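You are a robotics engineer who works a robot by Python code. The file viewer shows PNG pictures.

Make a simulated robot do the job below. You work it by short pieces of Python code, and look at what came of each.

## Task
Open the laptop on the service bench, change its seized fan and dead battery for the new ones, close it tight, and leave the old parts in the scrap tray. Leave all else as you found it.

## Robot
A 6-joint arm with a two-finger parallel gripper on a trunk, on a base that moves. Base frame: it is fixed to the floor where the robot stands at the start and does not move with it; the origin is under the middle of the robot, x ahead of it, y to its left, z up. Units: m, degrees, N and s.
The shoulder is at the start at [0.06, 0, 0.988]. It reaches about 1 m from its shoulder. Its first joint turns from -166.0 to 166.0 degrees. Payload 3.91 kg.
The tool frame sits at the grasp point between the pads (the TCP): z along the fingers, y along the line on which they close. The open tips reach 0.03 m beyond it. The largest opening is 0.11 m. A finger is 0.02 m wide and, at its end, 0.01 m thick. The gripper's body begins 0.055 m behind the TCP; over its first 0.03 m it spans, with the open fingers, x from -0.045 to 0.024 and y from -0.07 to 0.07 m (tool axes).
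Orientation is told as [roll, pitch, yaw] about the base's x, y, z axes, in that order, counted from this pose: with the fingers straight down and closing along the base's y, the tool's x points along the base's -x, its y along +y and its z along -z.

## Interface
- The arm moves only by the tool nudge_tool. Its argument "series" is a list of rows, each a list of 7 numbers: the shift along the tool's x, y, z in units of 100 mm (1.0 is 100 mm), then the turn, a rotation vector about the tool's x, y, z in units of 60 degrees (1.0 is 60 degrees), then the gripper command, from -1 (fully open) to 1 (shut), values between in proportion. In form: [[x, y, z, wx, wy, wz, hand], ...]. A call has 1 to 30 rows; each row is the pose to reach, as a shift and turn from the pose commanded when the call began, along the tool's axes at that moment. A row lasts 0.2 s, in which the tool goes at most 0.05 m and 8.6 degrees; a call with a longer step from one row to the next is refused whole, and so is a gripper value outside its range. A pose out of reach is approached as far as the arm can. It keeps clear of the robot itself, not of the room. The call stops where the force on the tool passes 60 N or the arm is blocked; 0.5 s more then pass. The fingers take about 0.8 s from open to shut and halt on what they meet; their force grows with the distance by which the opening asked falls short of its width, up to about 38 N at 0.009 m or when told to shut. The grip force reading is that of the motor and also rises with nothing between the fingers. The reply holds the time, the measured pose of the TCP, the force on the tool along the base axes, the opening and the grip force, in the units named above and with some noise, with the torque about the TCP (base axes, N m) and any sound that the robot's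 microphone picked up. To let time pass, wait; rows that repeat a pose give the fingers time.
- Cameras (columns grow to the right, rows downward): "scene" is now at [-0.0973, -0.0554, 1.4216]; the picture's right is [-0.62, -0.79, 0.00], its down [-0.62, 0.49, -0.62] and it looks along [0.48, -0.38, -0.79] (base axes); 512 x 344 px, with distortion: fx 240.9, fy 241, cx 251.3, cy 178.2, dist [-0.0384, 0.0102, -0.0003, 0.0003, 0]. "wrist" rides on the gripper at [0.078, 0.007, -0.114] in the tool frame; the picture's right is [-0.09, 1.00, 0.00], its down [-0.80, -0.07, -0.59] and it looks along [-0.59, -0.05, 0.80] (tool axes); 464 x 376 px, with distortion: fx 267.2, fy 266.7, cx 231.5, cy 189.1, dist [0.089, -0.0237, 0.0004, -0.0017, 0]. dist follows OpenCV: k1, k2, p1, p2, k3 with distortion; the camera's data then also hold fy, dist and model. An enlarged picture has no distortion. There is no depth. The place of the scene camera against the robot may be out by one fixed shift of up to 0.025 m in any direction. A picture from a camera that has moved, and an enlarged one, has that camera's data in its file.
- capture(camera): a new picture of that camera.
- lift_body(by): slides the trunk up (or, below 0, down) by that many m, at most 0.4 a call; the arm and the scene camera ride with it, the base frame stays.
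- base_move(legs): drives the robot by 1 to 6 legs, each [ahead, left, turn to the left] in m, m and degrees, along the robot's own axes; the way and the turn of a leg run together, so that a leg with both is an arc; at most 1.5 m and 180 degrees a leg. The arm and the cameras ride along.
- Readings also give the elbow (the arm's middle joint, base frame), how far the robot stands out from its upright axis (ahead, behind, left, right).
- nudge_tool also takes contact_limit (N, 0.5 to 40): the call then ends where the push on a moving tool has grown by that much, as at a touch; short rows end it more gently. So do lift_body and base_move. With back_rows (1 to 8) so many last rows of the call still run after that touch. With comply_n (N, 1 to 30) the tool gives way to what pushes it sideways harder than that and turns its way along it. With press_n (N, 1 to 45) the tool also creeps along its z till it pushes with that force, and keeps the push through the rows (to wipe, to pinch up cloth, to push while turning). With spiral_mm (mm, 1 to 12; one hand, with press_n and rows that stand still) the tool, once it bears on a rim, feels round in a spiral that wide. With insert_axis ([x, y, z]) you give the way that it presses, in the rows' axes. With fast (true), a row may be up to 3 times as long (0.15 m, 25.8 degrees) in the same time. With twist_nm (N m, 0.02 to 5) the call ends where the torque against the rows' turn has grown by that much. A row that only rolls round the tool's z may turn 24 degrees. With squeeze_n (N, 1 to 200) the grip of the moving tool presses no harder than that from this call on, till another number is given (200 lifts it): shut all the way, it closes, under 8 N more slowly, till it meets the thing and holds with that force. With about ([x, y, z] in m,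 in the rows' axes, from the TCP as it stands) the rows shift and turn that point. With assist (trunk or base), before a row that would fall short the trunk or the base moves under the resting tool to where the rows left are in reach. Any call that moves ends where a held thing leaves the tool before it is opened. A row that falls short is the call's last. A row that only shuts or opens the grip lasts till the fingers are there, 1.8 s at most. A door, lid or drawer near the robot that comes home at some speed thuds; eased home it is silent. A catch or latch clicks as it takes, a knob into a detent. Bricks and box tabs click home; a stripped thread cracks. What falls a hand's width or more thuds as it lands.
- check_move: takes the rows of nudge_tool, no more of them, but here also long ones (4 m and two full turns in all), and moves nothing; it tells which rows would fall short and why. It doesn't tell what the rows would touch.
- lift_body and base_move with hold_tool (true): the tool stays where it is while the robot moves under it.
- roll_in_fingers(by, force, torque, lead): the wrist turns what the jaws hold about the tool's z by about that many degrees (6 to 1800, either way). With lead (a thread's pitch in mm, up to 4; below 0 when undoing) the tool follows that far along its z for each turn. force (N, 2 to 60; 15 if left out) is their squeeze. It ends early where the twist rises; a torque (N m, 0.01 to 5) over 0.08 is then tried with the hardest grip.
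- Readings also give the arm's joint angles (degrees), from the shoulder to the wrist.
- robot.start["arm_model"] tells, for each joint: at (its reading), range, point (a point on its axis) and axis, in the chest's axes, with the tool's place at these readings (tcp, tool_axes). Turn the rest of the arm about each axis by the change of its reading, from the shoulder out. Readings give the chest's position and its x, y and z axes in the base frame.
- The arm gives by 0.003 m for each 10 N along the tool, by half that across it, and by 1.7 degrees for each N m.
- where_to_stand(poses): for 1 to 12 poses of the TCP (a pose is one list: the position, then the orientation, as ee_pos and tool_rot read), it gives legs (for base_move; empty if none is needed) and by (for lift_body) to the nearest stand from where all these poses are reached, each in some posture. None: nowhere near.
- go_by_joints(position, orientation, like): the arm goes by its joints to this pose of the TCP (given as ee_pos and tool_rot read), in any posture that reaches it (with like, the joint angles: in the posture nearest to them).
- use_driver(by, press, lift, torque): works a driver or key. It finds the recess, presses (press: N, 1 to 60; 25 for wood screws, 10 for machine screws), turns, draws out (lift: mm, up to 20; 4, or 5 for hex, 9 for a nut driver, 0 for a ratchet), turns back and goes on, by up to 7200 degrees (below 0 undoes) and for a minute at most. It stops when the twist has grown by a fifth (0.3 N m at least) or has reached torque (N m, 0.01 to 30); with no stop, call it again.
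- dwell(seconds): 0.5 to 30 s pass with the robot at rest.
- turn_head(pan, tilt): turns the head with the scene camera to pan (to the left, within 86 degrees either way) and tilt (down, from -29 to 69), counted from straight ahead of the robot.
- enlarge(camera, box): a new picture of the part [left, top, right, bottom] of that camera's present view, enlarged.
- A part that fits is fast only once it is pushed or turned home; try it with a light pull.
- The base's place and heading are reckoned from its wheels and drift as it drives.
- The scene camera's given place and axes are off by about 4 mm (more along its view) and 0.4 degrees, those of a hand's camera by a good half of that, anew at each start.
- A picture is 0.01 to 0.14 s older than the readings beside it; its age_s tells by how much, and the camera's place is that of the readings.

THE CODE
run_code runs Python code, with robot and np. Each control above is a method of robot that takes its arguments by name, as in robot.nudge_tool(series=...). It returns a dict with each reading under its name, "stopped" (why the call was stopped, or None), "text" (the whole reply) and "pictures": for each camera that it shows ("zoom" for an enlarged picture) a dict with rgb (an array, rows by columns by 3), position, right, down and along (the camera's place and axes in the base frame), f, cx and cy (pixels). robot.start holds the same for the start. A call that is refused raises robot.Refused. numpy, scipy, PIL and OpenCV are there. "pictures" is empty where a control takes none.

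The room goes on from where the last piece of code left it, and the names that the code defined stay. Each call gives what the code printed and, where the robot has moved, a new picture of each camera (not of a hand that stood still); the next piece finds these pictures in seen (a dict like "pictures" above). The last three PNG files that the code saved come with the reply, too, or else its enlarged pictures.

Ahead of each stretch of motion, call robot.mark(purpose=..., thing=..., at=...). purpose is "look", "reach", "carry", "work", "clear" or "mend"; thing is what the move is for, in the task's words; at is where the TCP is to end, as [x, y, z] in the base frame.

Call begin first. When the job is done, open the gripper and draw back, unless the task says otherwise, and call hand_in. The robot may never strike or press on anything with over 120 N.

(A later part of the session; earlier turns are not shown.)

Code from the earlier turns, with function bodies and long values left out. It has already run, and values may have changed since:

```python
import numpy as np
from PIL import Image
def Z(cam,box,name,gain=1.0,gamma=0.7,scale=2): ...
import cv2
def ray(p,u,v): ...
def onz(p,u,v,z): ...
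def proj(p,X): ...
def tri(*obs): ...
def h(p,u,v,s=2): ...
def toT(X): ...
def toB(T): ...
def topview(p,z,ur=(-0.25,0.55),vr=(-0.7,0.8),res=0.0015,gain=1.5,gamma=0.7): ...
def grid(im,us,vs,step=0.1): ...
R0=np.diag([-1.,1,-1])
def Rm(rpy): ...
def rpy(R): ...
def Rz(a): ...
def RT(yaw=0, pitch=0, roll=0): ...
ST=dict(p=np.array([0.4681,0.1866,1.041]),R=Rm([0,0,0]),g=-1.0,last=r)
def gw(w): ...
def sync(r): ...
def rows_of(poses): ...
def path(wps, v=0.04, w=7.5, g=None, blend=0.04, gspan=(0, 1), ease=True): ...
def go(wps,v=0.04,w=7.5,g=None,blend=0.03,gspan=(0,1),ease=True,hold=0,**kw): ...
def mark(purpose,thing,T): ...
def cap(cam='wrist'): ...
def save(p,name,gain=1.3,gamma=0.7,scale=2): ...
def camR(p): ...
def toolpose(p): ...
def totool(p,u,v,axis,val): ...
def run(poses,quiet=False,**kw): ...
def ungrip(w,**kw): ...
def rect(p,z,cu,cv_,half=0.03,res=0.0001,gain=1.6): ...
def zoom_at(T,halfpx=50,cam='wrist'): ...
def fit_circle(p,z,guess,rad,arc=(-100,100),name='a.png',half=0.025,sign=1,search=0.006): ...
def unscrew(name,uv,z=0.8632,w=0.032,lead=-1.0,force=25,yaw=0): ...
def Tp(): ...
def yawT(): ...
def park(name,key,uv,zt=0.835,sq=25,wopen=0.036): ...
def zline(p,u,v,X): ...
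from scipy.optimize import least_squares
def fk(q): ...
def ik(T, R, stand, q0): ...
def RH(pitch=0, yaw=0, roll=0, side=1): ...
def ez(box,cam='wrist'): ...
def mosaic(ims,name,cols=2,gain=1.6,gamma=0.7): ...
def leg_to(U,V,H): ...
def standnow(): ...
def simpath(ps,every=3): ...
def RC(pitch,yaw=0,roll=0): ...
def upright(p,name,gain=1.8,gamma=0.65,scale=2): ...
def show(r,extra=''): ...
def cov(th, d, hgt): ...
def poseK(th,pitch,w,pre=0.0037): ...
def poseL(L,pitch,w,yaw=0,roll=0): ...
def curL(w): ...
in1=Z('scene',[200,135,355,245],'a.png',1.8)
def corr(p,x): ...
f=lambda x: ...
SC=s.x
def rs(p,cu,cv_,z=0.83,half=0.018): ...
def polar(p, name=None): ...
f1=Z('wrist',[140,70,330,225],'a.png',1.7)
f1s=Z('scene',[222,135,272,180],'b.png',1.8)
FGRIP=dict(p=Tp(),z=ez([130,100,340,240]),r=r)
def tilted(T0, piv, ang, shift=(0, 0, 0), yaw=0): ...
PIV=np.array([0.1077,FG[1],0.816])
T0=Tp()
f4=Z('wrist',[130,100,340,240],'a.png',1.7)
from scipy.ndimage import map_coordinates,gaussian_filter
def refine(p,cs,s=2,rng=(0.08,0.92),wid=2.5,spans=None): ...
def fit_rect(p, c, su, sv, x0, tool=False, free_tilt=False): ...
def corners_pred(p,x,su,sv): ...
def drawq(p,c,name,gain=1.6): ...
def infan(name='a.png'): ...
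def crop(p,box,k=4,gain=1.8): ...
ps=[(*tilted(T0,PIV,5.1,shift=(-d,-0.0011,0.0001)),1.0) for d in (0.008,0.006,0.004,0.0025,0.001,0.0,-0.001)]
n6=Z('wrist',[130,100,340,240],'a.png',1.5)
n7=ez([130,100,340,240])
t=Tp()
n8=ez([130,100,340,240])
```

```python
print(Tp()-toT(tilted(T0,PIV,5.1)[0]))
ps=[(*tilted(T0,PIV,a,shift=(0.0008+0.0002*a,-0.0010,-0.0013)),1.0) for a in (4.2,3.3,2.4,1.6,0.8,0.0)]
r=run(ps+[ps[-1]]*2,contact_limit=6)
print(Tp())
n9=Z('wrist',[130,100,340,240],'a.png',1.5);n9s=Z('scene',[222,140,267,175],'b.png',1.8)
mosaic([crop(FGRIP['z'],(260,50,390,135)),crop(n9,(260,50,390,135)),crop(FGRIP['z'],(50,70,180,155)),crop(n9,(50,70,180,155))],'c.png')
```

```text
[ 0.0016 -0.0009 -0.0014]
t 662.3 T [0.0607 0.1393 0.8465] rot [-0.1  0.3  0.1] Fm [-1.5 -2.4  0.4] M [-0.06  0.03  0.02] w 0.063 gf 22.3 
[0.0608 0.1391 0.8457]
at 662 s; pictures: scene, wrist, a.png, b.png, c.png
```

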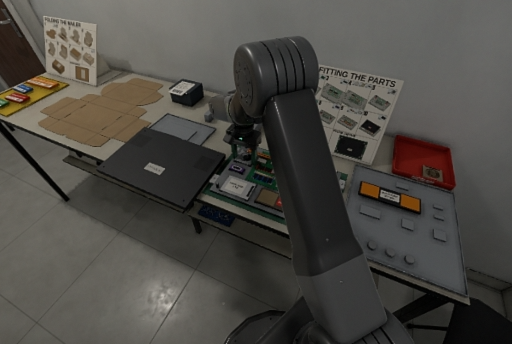

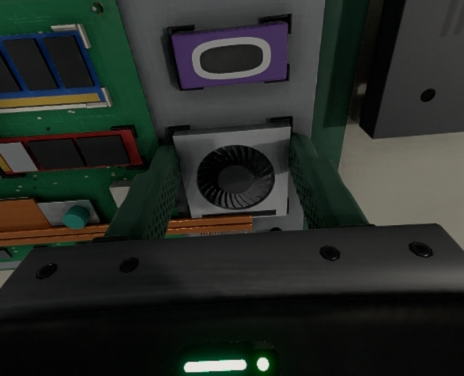

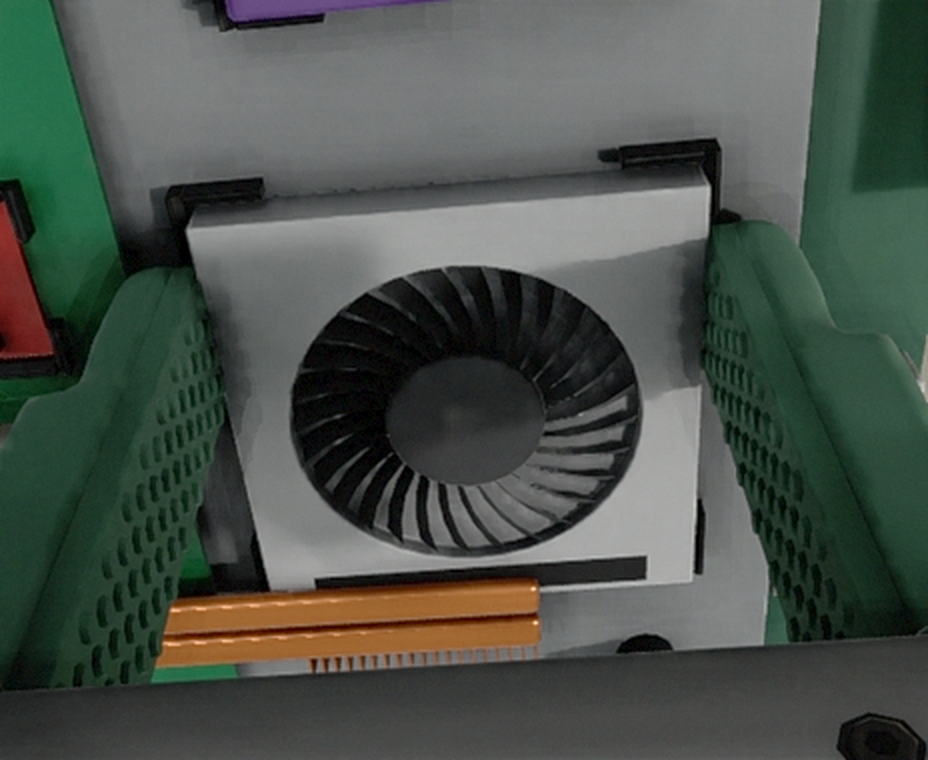

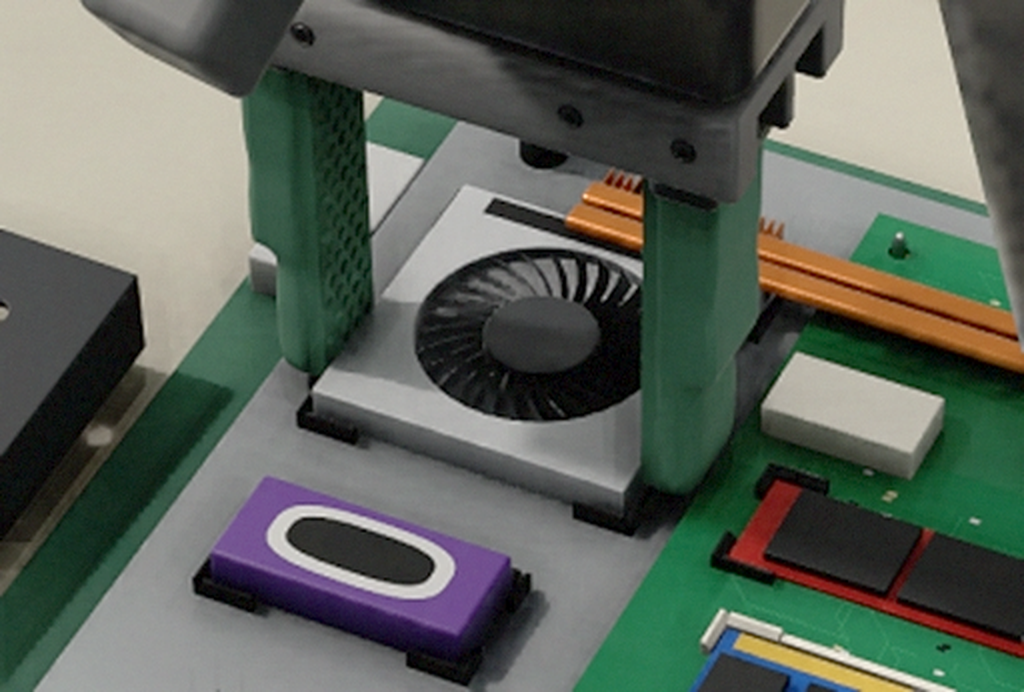

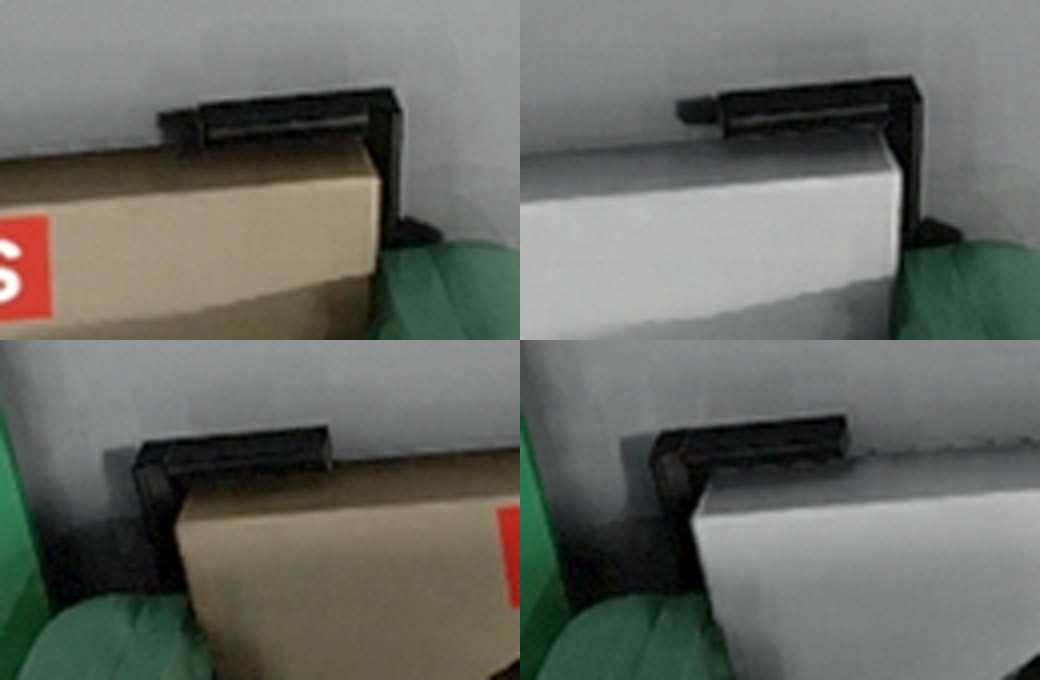

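```python
t=Tp()
r=run([(toB(t+[-0.0003,-0.0003,-0.0008]),ST['R'],1.0),(toB(t+[-0.0004,-0.0005,-0.0018]),ST['R'],1.0)]+[(toB(t+[-0.0004,-0.0005,-0.0018]),ST['R'],1.0)]*2)
mark('clear','new fan',[0.074,0.14,0.885])
r=run([(toB(t+[-0.0004,-0.0005,0.0003]),ST['R'],gw(0.071))]*3)
r=go([(toB([0.0604,0.1386,0.865]),RT(0)),(toB([0.074,0.14,0.885]),RT(0))],v=0.012,blend=0.005,hold=2)
k1=Z('wrist',[140,70,330,225],'a.png',1.5)
k1s=ez([222,135,272,180],'scene')
mosaic([f1s,k1s],'b.png',gain=1.8)
mosaic([grid(*topview(p,0.826,(0.03,0.135),(0.08,0.185),0.0002,1.8),step=0.01) for p in (f1,k1)],'c.png')
```

```text
t 663.2 T [0.0607 0.1393 0.8463] rot [0.  0.2 0.1] Fm [-2.4 -2.9  3.8] M [-0.01 -0.    0.11] w 0.063 gf 22.4 
t 663.9 T [0.0597 0.1387 0.8471] rot [ 0.   0.  -0.1] Fm [ 0.1 -0.1  1.4] M [-0.03 -0.   -0.01] w 0.0711 gf 0.0 
t 665.6 T [0.0734 0.1395 0.8848] rot [ 0.1  0.  -0.1] Fm [ 0.2  0.1 -0.2] M [ 0.   -0.03 -0.02] w 0.0711 gf 0.1
at 666 s; pictures: scene, wrist, a.png, b.png, c.png
```

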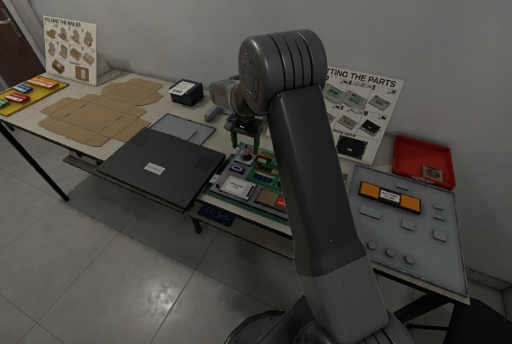

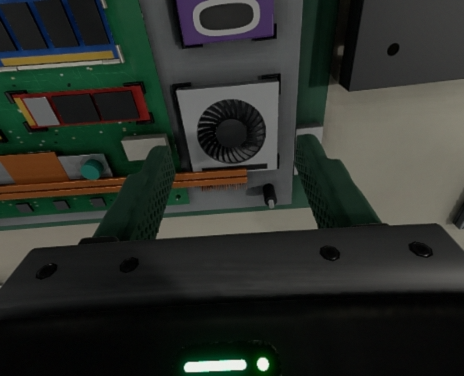

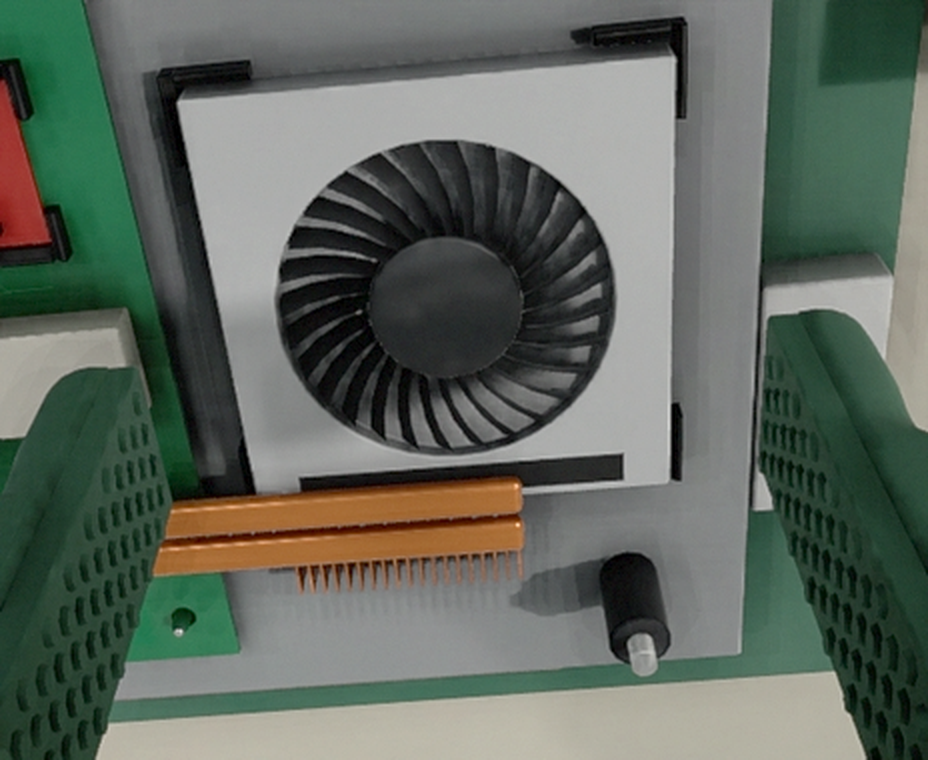

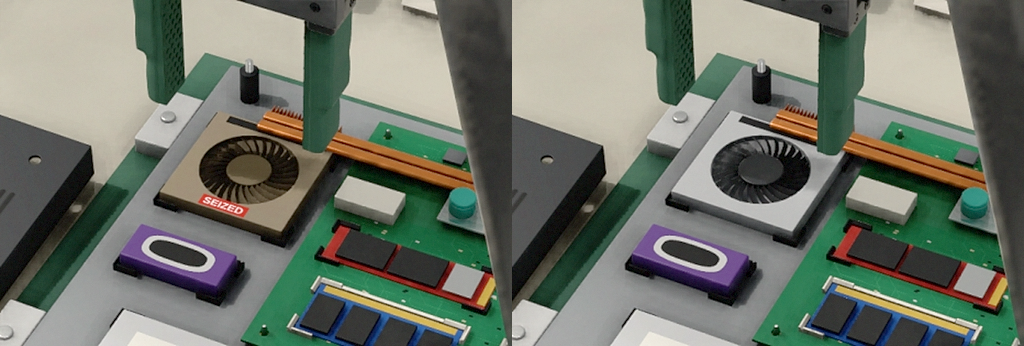

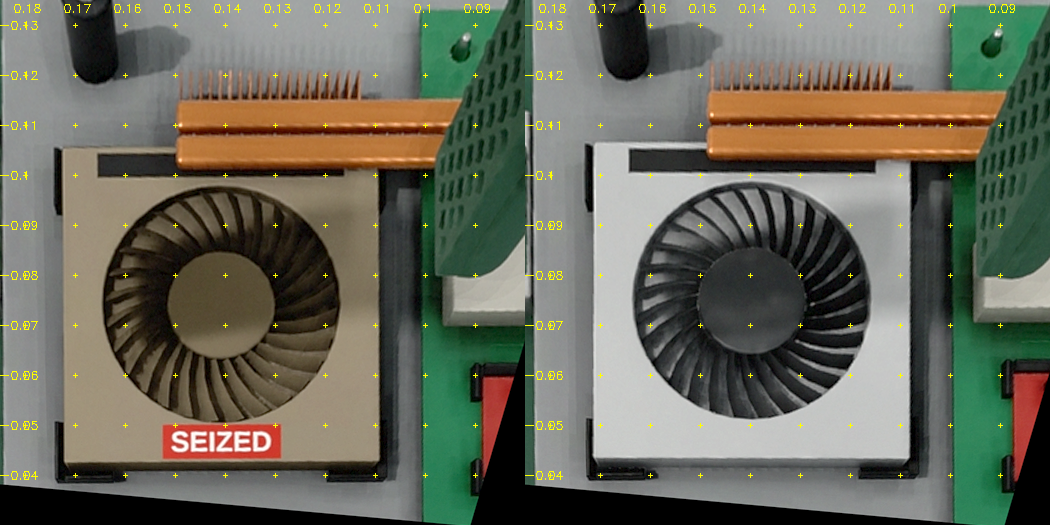

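```python
def shift(pa,pb,box):
    a=pa['rgb'][box[1]:box[3],box[0]:box[2]].astype('f4');b=pb['rgb'].astype('f4')
    res=cv2.matchTemplate(b[max(box[1]-8,0):box[3]+8,max(box[0]-8,0):box[2]+8],a,cv2.TM_CCOEFF_NORMED);_,m,_,(x,y)=cv2.minMaxLoc(res)
    dx=(res[y,x+1]-res[y,x-1])/(2*(2*res[y,x]-res[y,x+1]-res[y,x-1]));dy=(res[y+1,x]-res[y-1,x])/(2*(2*res[y,x]-res[y+1,x]-res[y-1,x]))
    return np.array([x+dx-min(8,box[0]),y+dy-min(8,box[1]),m]).round(2)
print('scene post',shift(f1s,k1s,(235,55,265,108)),'fins',shift(f1s,k1s,(268,103,300,122)),'nut',shift(f1s,k1s,(440,183,480,228)),'speaker',shift(f1s,k1s,(115,220,245,305)))
print('wrist post',shift(f1,k1,(295,270,340,338)),'pipe end',shift(f1,k1,(215,250,268,296)))
Uv=proj(f1s,toB([0.111,0.149,0.827]))-proj(f1s,toB([0.110,0.149,0.827]));Zv=proj(f1s,toB([0.110,0.149,0.828]))-proj(f1s,toB([0.110,0.149,0.827]));print(Uv,Zv)
Uv=proj(f1,toB([0.111,0.149,0.827]))-proj(f1,toB([0.110,0.149,0.827]));Zv=proj(f1,toB([0.110,0.149,0.828]))-proj(f1,toB([0.110,0.149,0.827]));print(Uv,Zv)
k2=Z('wrist',[10,130,150,215],'a.png',1.8)
```

```text
scene post [ 0.02 -0.02  1.  ] fins [ 1.03 -1.34  0.95] nut [ 0.05 -0.29  0.99] speaker [ 0.04 -0.03  1.  ]
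wrist post [1.85 2.22 0.99] pipe end [2.09 5.38 0.94]
[ 0.8571 -1.2065] [-0.0027 -1.5477]
[0.1883 2.6794] [0.1387 1.7932]
at 666 s; pictures: a.png
```

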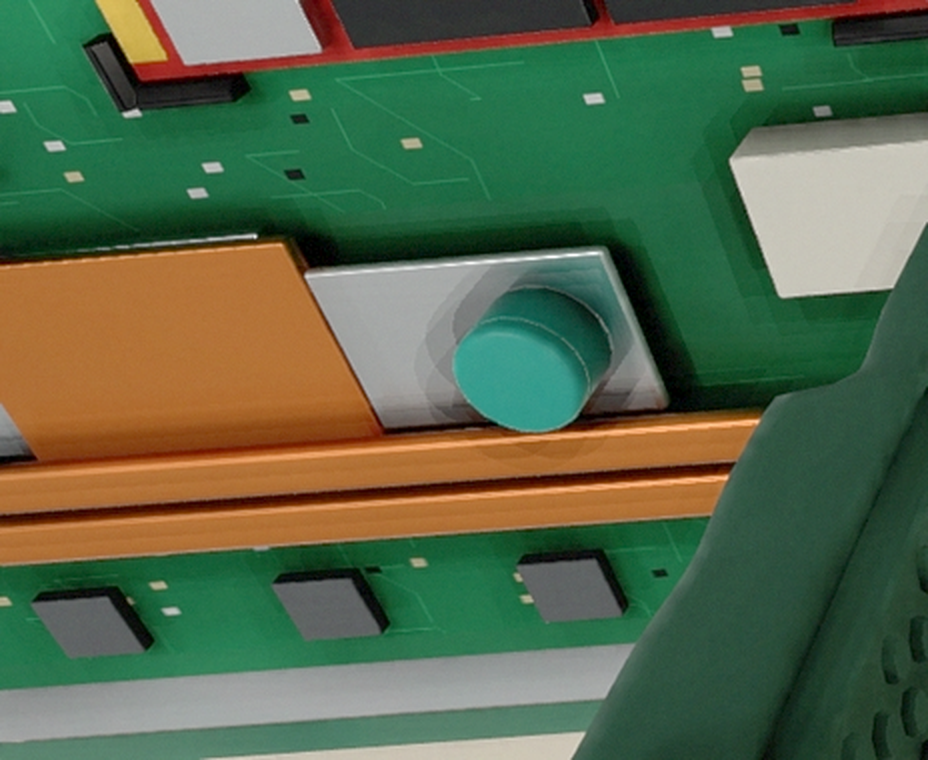

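```python
print('connector',shift(f1s,k1s,(330,170,410,228)),'ssd',shift(f1s,k1s,(330,220,480,310)),'chip',shift(f1s,k1s,(438,146,470,168)),'nut only',shift(f1s,k1s,(448,190,474,220)),'ram',shift(f1s,k1s,(290,280,440,336)),'corner',shift(f1s,k1s,(368,119,400,130)))
mosaic([crop(f1s,(360,115,490,235),4),crop(k1s,(360,115,490,235),4)],'a.png')
```

```text
connector [-0.27 -0.18  0.99] ssd [-0.18 -0.07  0.99] chip [ 0.17 -0.28  0.97] nut only [-0.01 -0.04  0.99] ram [-0.16 -0.07  0.99] corner [-0.26 -0.14  0.99]
at 666 s; pictures: a.png
```

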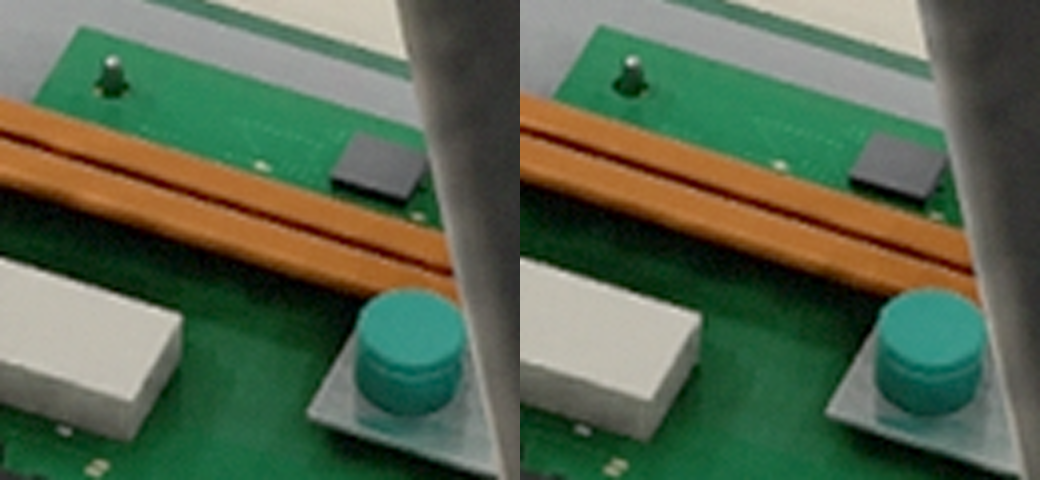

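```python
ci=corr(in1,SC)
OB=np.array([toT(onz(*h(ci,*uv),0.8245)) for uv in [(744,548),(371,411),(416,330),(773,453)]]);print(OB,OB.mean(0))
ob=OB.mean(0)
mark('reach','dead battery',[ob[0],ob[1],0.848])
r=go([(toB([0.02,0.06,0.915]),RT(-35)),(toB([ob[0],ob[1],0.905]),RT(-90))],v=0.035,w=8,g=gw(0.07),hold=2)
b1=Z('wrist',[110,0,360,240],'a.png',1.6)
b1s=Z('scene',[245,175,335,235],'b.png',1.8)
Image.fromarray(grid(*topview(b1,0.8245,(-0.12,0.0),(-0.19,0.04),0.0002,1.8),step=0.01)).save('c.png')
```

```text
[[-0.0949 -0.1626  0.8245]
 [-0.0956  0.0279  0.8245]
 [-0.0371  0.0281  0.8245]
 [-0.0358 -0.1617  0.8245]] [-0.0658 -0.0671  0.8245]
t 668.8 T [-0.0673 -0.067   0.9053] rot [  0.2   0.  -90.3] Fm [ 0.  -0.2 -0.2] M [ 0.01 -0.03 -0.02] w 0.0711 gf 0.0
at 669 s; pictures: scene, wrist, a.png, b.png, c.png
```

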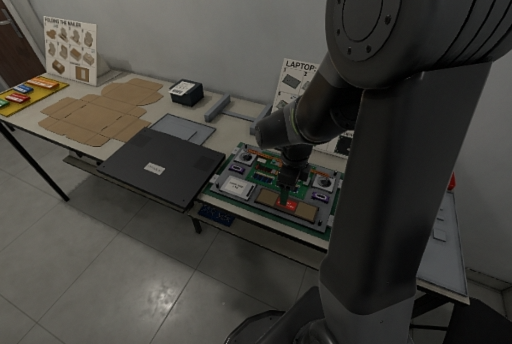

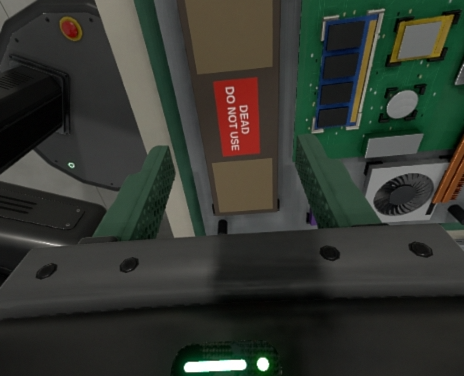

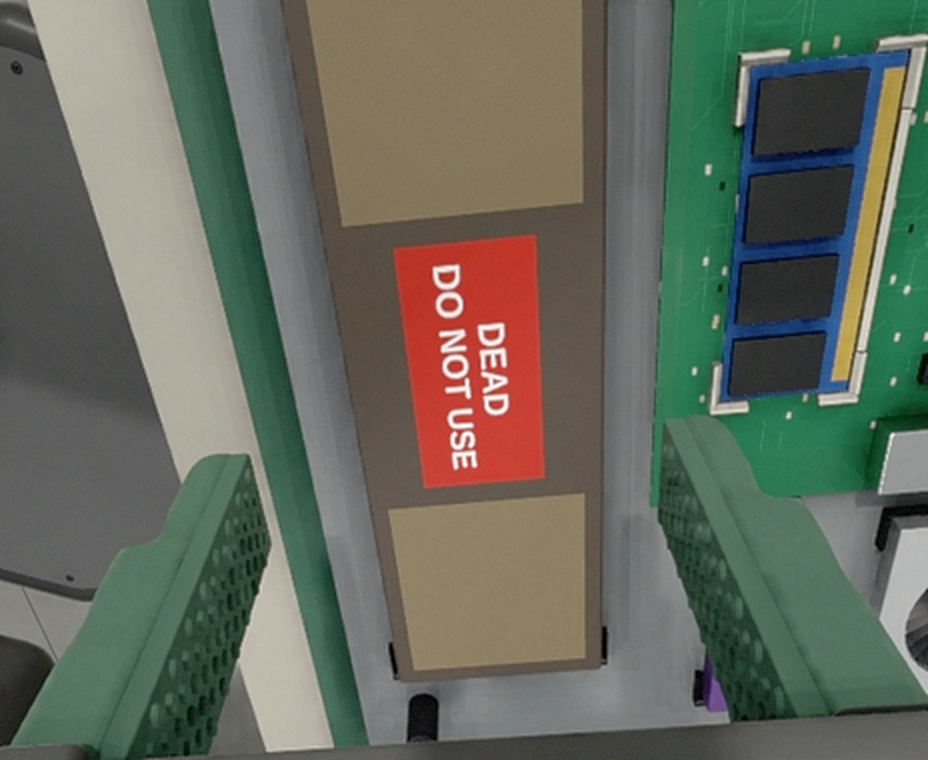

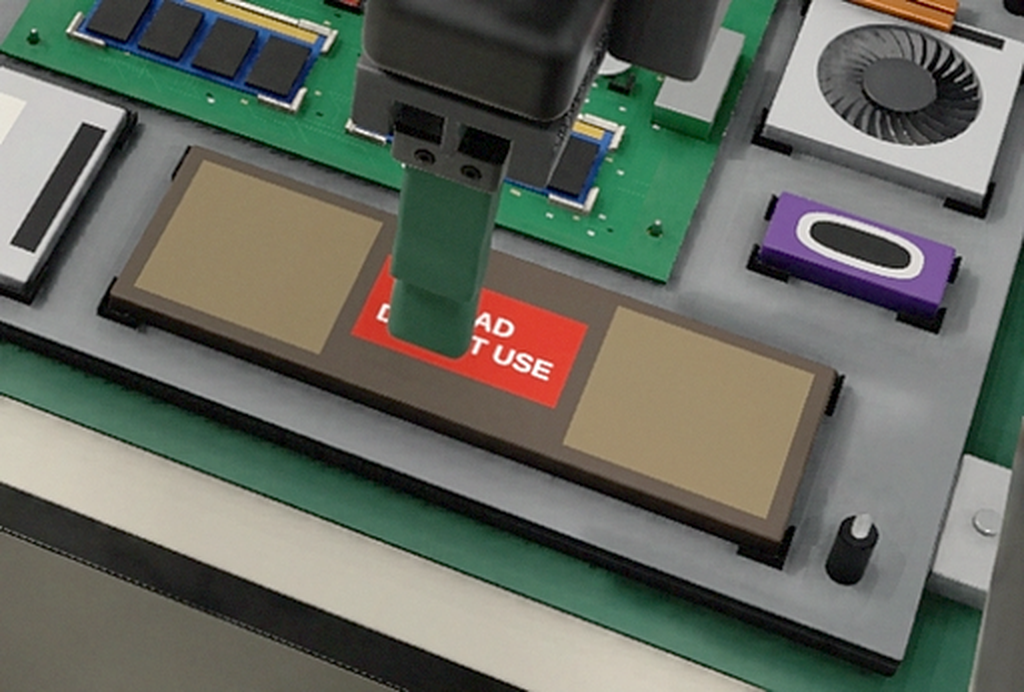

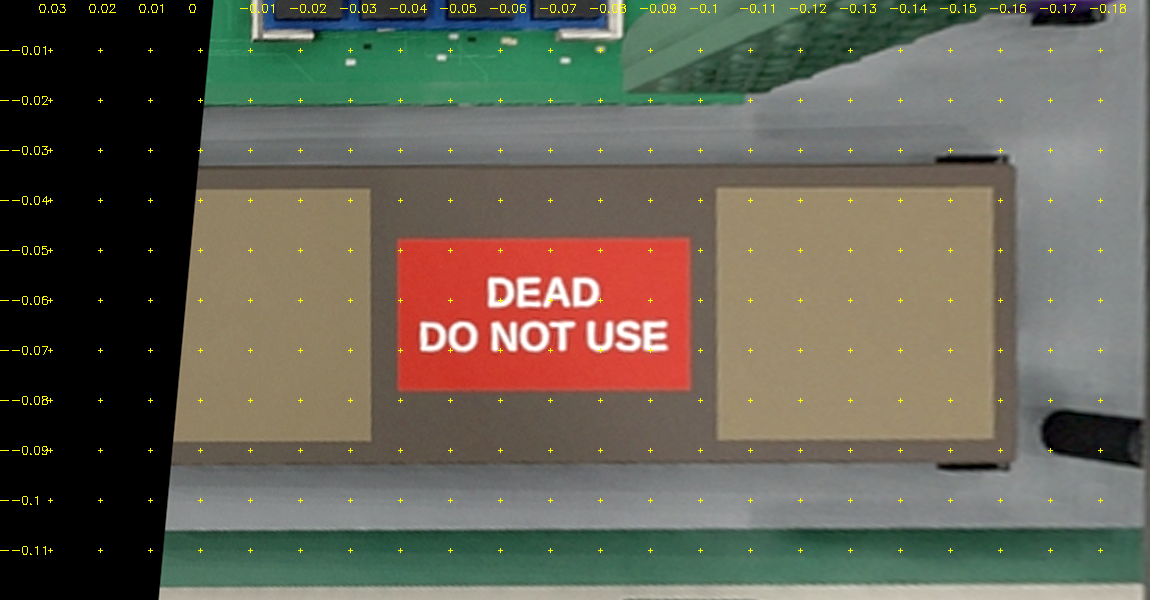

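```python
def track(p,segs,x0,tool=False,wids=(6,3,2),name=None,gain=1.6,chan=None):
    a=p['rgb'].astype(float);g=gaussian_filter((a.mean(2) if chan is None else a@np.array(chan,float)).clip(0)**0.7,0.7);pt,Rt=toolpose(p);x=np.array(x0,float)
    def W(x,m):
        P=x[:3]+Rz(x[3])@np.array([m[0],m[1],m[2] if len(m)>2 else 0]);return proj(p,pt+Rt@R0@P if tool else toB(P))
    H,Wd=g.shape
    for wid in wids:
        obs=[]
        for a_,b_ in segs:
            a_,b_=np.array(a_),np.array(b_);A,B=W(x,a_),W(x,b_);d=(B-A)/np.linalg.norm(B-A);n=np.array([-d[1],d[0]])
            for t in np.linspace(0.05,0.95,14):
                m=a_+t*(b_-a_);c=W(x,m)
                if not(wid+1<c[0]<Wd-wid-2 and wid+1<c[1]<H-wid-2): continue
                o=np.arange(-wid,wid,0.1);P=c+o[:,None]*n;gr=np.abs(np.gradient(map_coordinates(g,[P[:,1],P[:,0]],order=3,mode='nearest')));k=gr.argmax()
                if 0<k<len(o)-1 and gr[k]>0.03: obs.append((m,P[k],n))
        s=least_squares(lambda x:np.array([(W(x,m)-q)@n for m,q,n in obs]),x,x_scale=[.001,.001,.001,1],loss='soft_l1',f_scale=0.3);x=s.x
    if name:
        im=cv2.resize((np.clip(p['rgb']/255*gain,0,1)**0.7*255).astype('uint8'),None,fx=2,fy=2,interpolation=cv2.INTER_CUBIC)
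        for a_,b_ in segs: cv2.line(im,tuple(np.round((W(x,a_)*2+.5)*16).astype(int)),tuple(np.round((W(x,b_)*2+.5)*16).astype(int)),(0,255,255),1,cv2.LINE_AA,4)
        Image.fromarray(im).save(name)
    return x,round(float(np.median(np.abs(s.fun))),2),len(obs)
hu,hv,hv2=0.0255,0.035,0.091
BSEG=[((-hu,s*hv),(hu,s*hv)) for s in (1,-1)]+[((su*hu,s*hv),(su*hu,s*0.07)) for s in (1,-1) for su in (1,-1)]
OBP,e,n=track(b1,BSEG+[((-hu,-hv2),(hu,-hv2))],[-0.0628,-0.069,0.8225,0.1],name='a.png');print(OBP,e,n,toT(toolpose(b1)[0]),Tp())
BG=OBP[:2]+[-0.0006,0]
r=go([(toB([*BG,0.856]),RT(-90))],v=0.02,g=gw(0.0675))
r=go([(toB([*BG,0.842]),RT(-90))],v=0.002,ease=False,contact_limit=2.5);print(Tp())
b2=ez([130,40,340,240]);print(track(b2,BSEG,[0,0,-0.023,90],tool=True,name='b.png',wids=(9,4,2)))
```

```text
[-0.0629 -0.0696  0.8223  0.1553] 0.08 98 [-0.0674 -0.068   0.9049] [-0.0658 -0.0671  0.905 ]
t 669.9 T [-0.0653 -0.0705  0.8583] rot [  0.1  -0.1 -90.3] F [0.  0.7 0.5] M [-0.04 -0.01  0.02] w 0.0679 gf 0.1 
t 671.9 T [-0.0648 -0.07    0.8435] rot [  0.1  -0.1 -90.3] F [-0.1  0.2  0.2] M [ 0.   -0.01 -0.01] w 0.0679 gf 0.1 
[-0.0635 -0.0696  0.842 ]
(array([-0.0003,  0.0022, -0.0207, 90.4219]), 0.1, 68)
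at 672 s; pictures: scene, wrist, a.png, b.png
```

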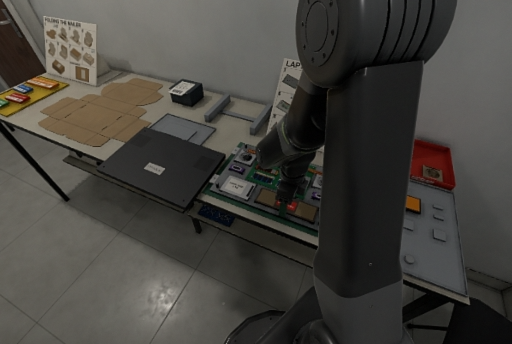

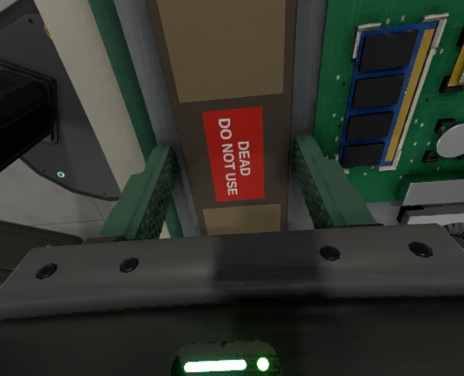

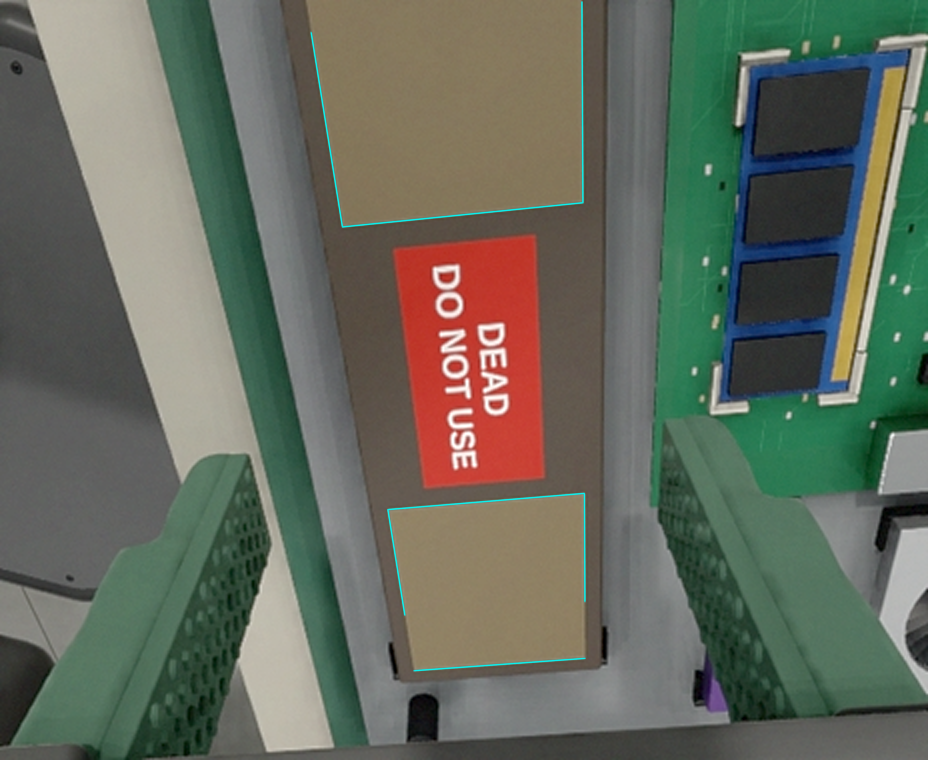

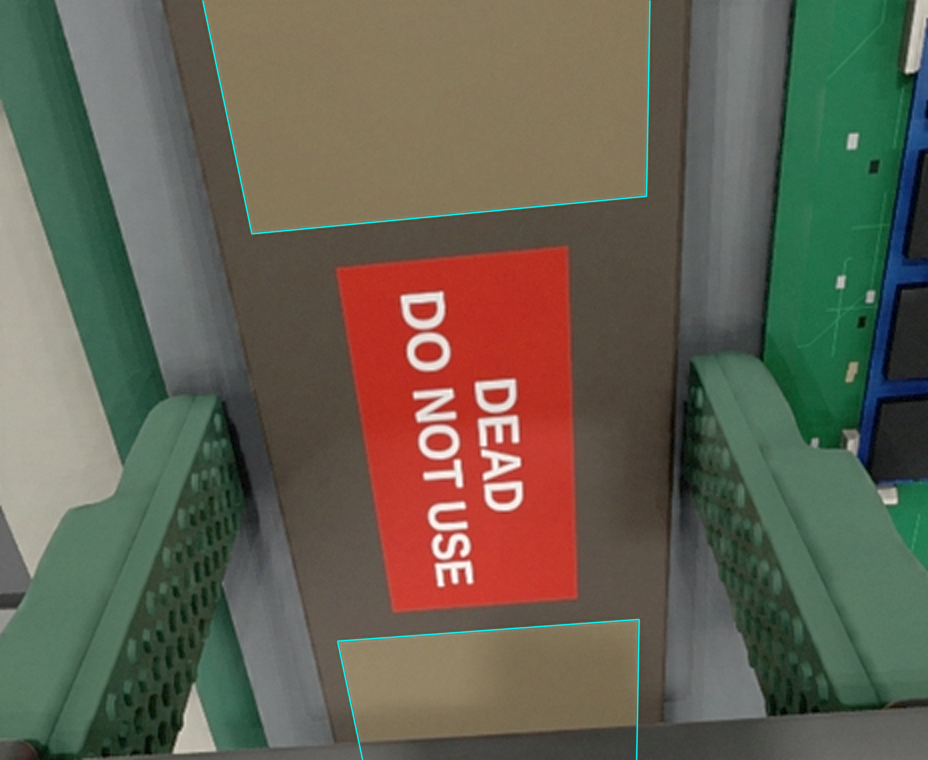

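```python
BG2=BG+[0.0012,0]
r=run([(ST['p'],ST['R'],gw(0.064)),(toB([*BG2,0.842]),RT(-89.7),1.0)]+[(toB([*BG2,0.842]),RT(-89.7),1.0)]*4,squeeze_n=32)
b3=ez([130,40,340,240]);OBT=track(b3,BSEG,[0,0,-0.021,90],tool=True);print(OBT)
BGRIP=dict(p=Tp(),R=ST['R'].copy(),r=r,w=cap(),s=ez([245,175,335,235],'scene'),board=ez([310,10,430,180]))
mark('carry','dead battery',[0.348,-0.42,0.838])
t=Tp()
r=go([(toB(t+[0,0,0.012]),None)],v=0.003,ease=False,contact_limit=8,hold=2)
BUP=dict(p=Tp(),r=r,w=cap(),s=ez([245,175,335,235],'scene'),board=ez([310,10,430,180]))
b4=ez([130,40,340,240]);print(track(b4,BSEG,[0,0,-0.021,90],tool=True))
mosaic([BGRIP['s'],BUP['s']],'a.png',gain=1.8)
```

```text
t 673.3 T [-0.0622 -0.0683  0.844 ] rot [  0.   -0.2 -90.1] Fm [ 1.7 -0.1  0.1] M [ 0.04 -0.01 -0.03] w 0.0595 gf 29.8 
(array([-0.0001,  0.0003, -0.0205, 90.3754]), 0.11, 68)
t 674.9 T [-0.0638 -0.0692  0.8549] rot [  0.   -0.2 -90.1] Fm [-0.1  0.1 -2.9] M [ 0.   -0.01  0.02] w 0.0595 gf 29.7 
(array([-0.0002,  0.0003, -0.0205, 90.3678]), 0.11, 68)
at 675 s; pictures: scene, wrist, a.png
```

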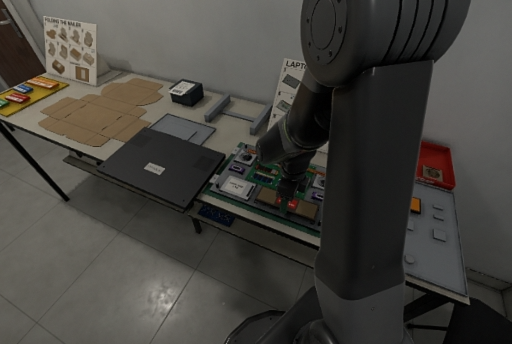

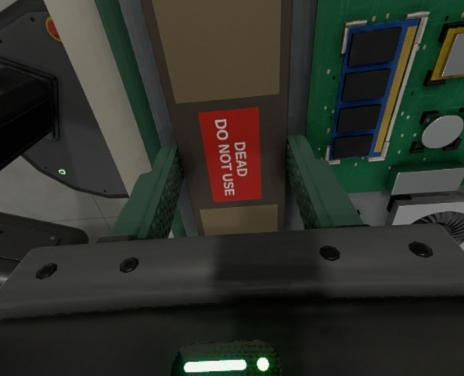

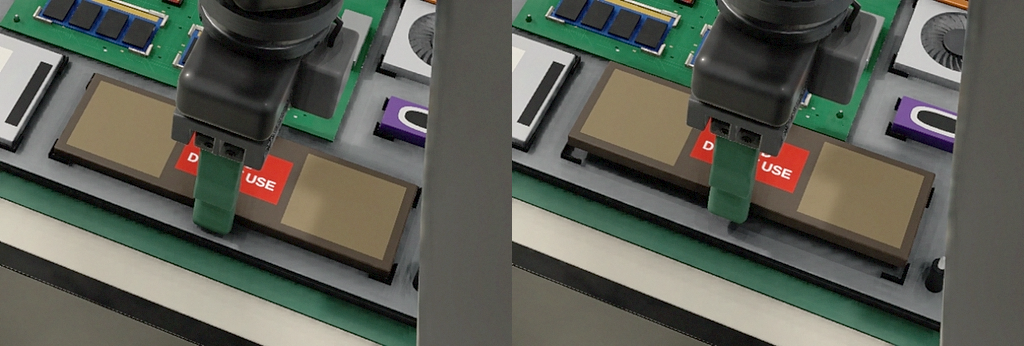

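```python
t=Tp()
wps=[(toB([t[0],t[1],0.905]),None),(toB([0.12,-0.37,0.925]),RT(-25)),(toB([0.345,-0.422,0.895]),RT(0)),(toB([0.349,-0.422,0.868]),RT(0))]
ps=path(wps,v=0.035,w=6,blend=0.025);ck=robot.check_move(series=rows_of(ps))['text'];print(len(ps),ck)
if ck.startswith('every row'):
    r=run(ps+[ps[-1]])
    g2=cap();save(g2,'a.png',1.6)
    Image.fromarray(grid(*topview(g2,0.828,(0.22,0.50),(-0.60,-0.30),0.0004,1.8),step=0.02)).save('b.png')
    sB=Z('scene',[245,175,335,235],'c.png',1.8)
```

```text
22 every row is in reach
t 679.8 T [ 0.3489 -0.421   0.869 ] rot [-0.1  0.1 -0.3] F [ 0.3 -0.3 -2.6] M [-0.03 -0.   -0.01] w 0.0595 gf 29.2
at 680 s; pictures: scene, wrist, a.png, b.png, c.png
```

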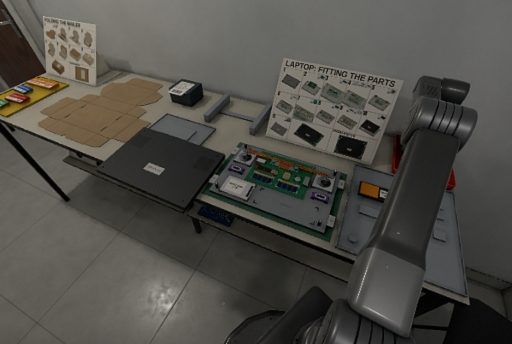

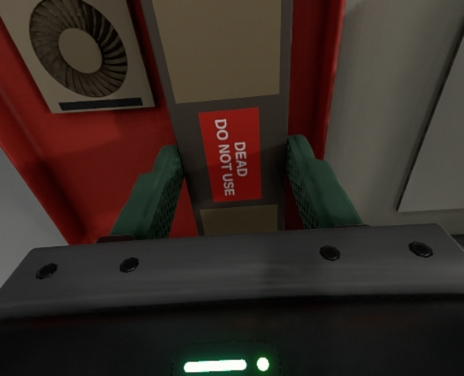

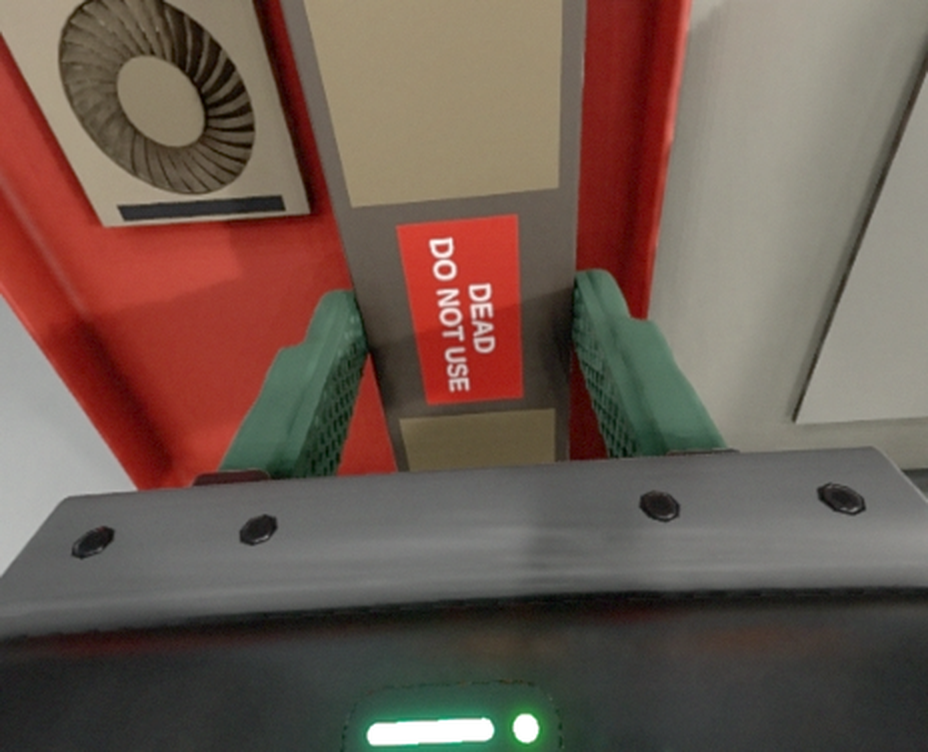

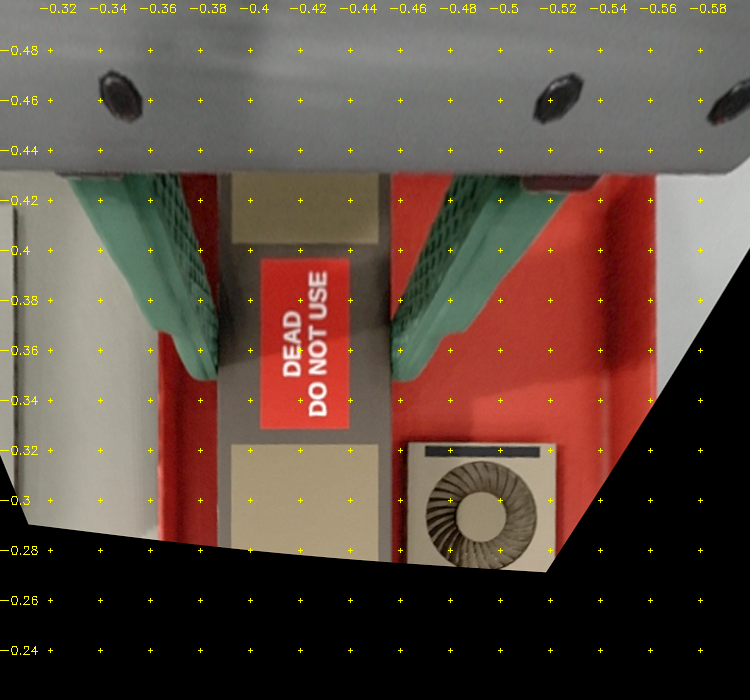

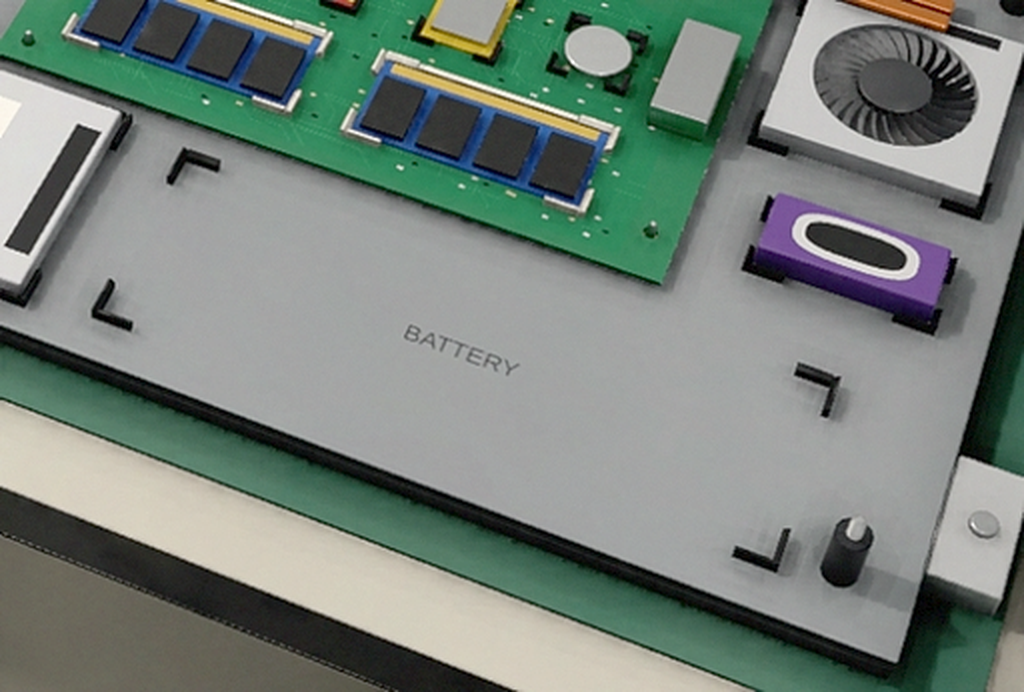

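```python
r=go([(toB([0.351,-0.422,0.843]),RT(0))],v=0.005,contact_limit=4)
if not r['stopped']:
    r=go([(toB([0.351,-0.422,0.830]),RT(0))],v=0.002,ease=False,contact_limit=3.5)
    if r['stopped']:
        mark('clear','dead battery',[0.351,-0.422,0.89])
        r=ungrip(0.069)
        nb=np.array([0.108,-0.361])
        mark('reach','new battery',[nb[0],nb[1],0.843])
        r=go([(toB([0.348,-0.422,0.895]),RT(0))],v=0.03)
        g3=cap()
        r=go([(toB([0.22,-0.39,0.915]),RT(-40)),(toB([nb[0],nb[1],0.90]),RT(-90))],v=0.035,w=8,hold=2)
        e1=ez([110,0,360,240]);save(g3,'b.png',1.6)
        Image.fromarray(grid(*topview(e1,0.8225,(0.05,0.17),(-0.48,-0.26),0.0002,1.5),step=0.01)).save('c.png')
```

```text
t 681.8 T [ 0.3488 -0.4231  0.843 ] rot [-0.1  0.2 -0.3] F [-0.7 -0.3 -2.7] M [-0.05  0.02  0.02] w 0.0595 gf 29.7 
t 683.7 T [ 0.3489 -0.4231  0.8351] rot [ 0.   0.1 -0.4] F [ 0.3  0.5 -1.7] M [-0.01 -0.07  0.  ] w 0.0595 gf 29.5 
   > stopped in row 7: the force on the tool changed by as much as was asked; the commanded pose now lies on the row's line, as far along as the tool got
t 684.4 T [ 0.3485 -0.4229  0.8349] rot [-0.1  0.1 -0.4] Fm [ 0.1 -0.5 -0.7] M [0.   0.   0.02] w 0.0685 gf 0.0 
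t 685.7 T [ 0.3433 -0.4233  0.895 ] rot [-0.1  0.1 -0.4] F [-0.6 -0.5  0.1] M [-0.    0.01  0.  ] w 0.0685 gf 0.1 
t 688.7 T [ 0.1069 -0.3599  0.9002] rot [  0.   -0.1 -90. ] Fm [-0.1 -0.  -0.2] M [ 0.   -0.01 -0.06] w 0.0685 gf 0.1
at 689 s; pictures: scene, wrist, b.png, c.png
```

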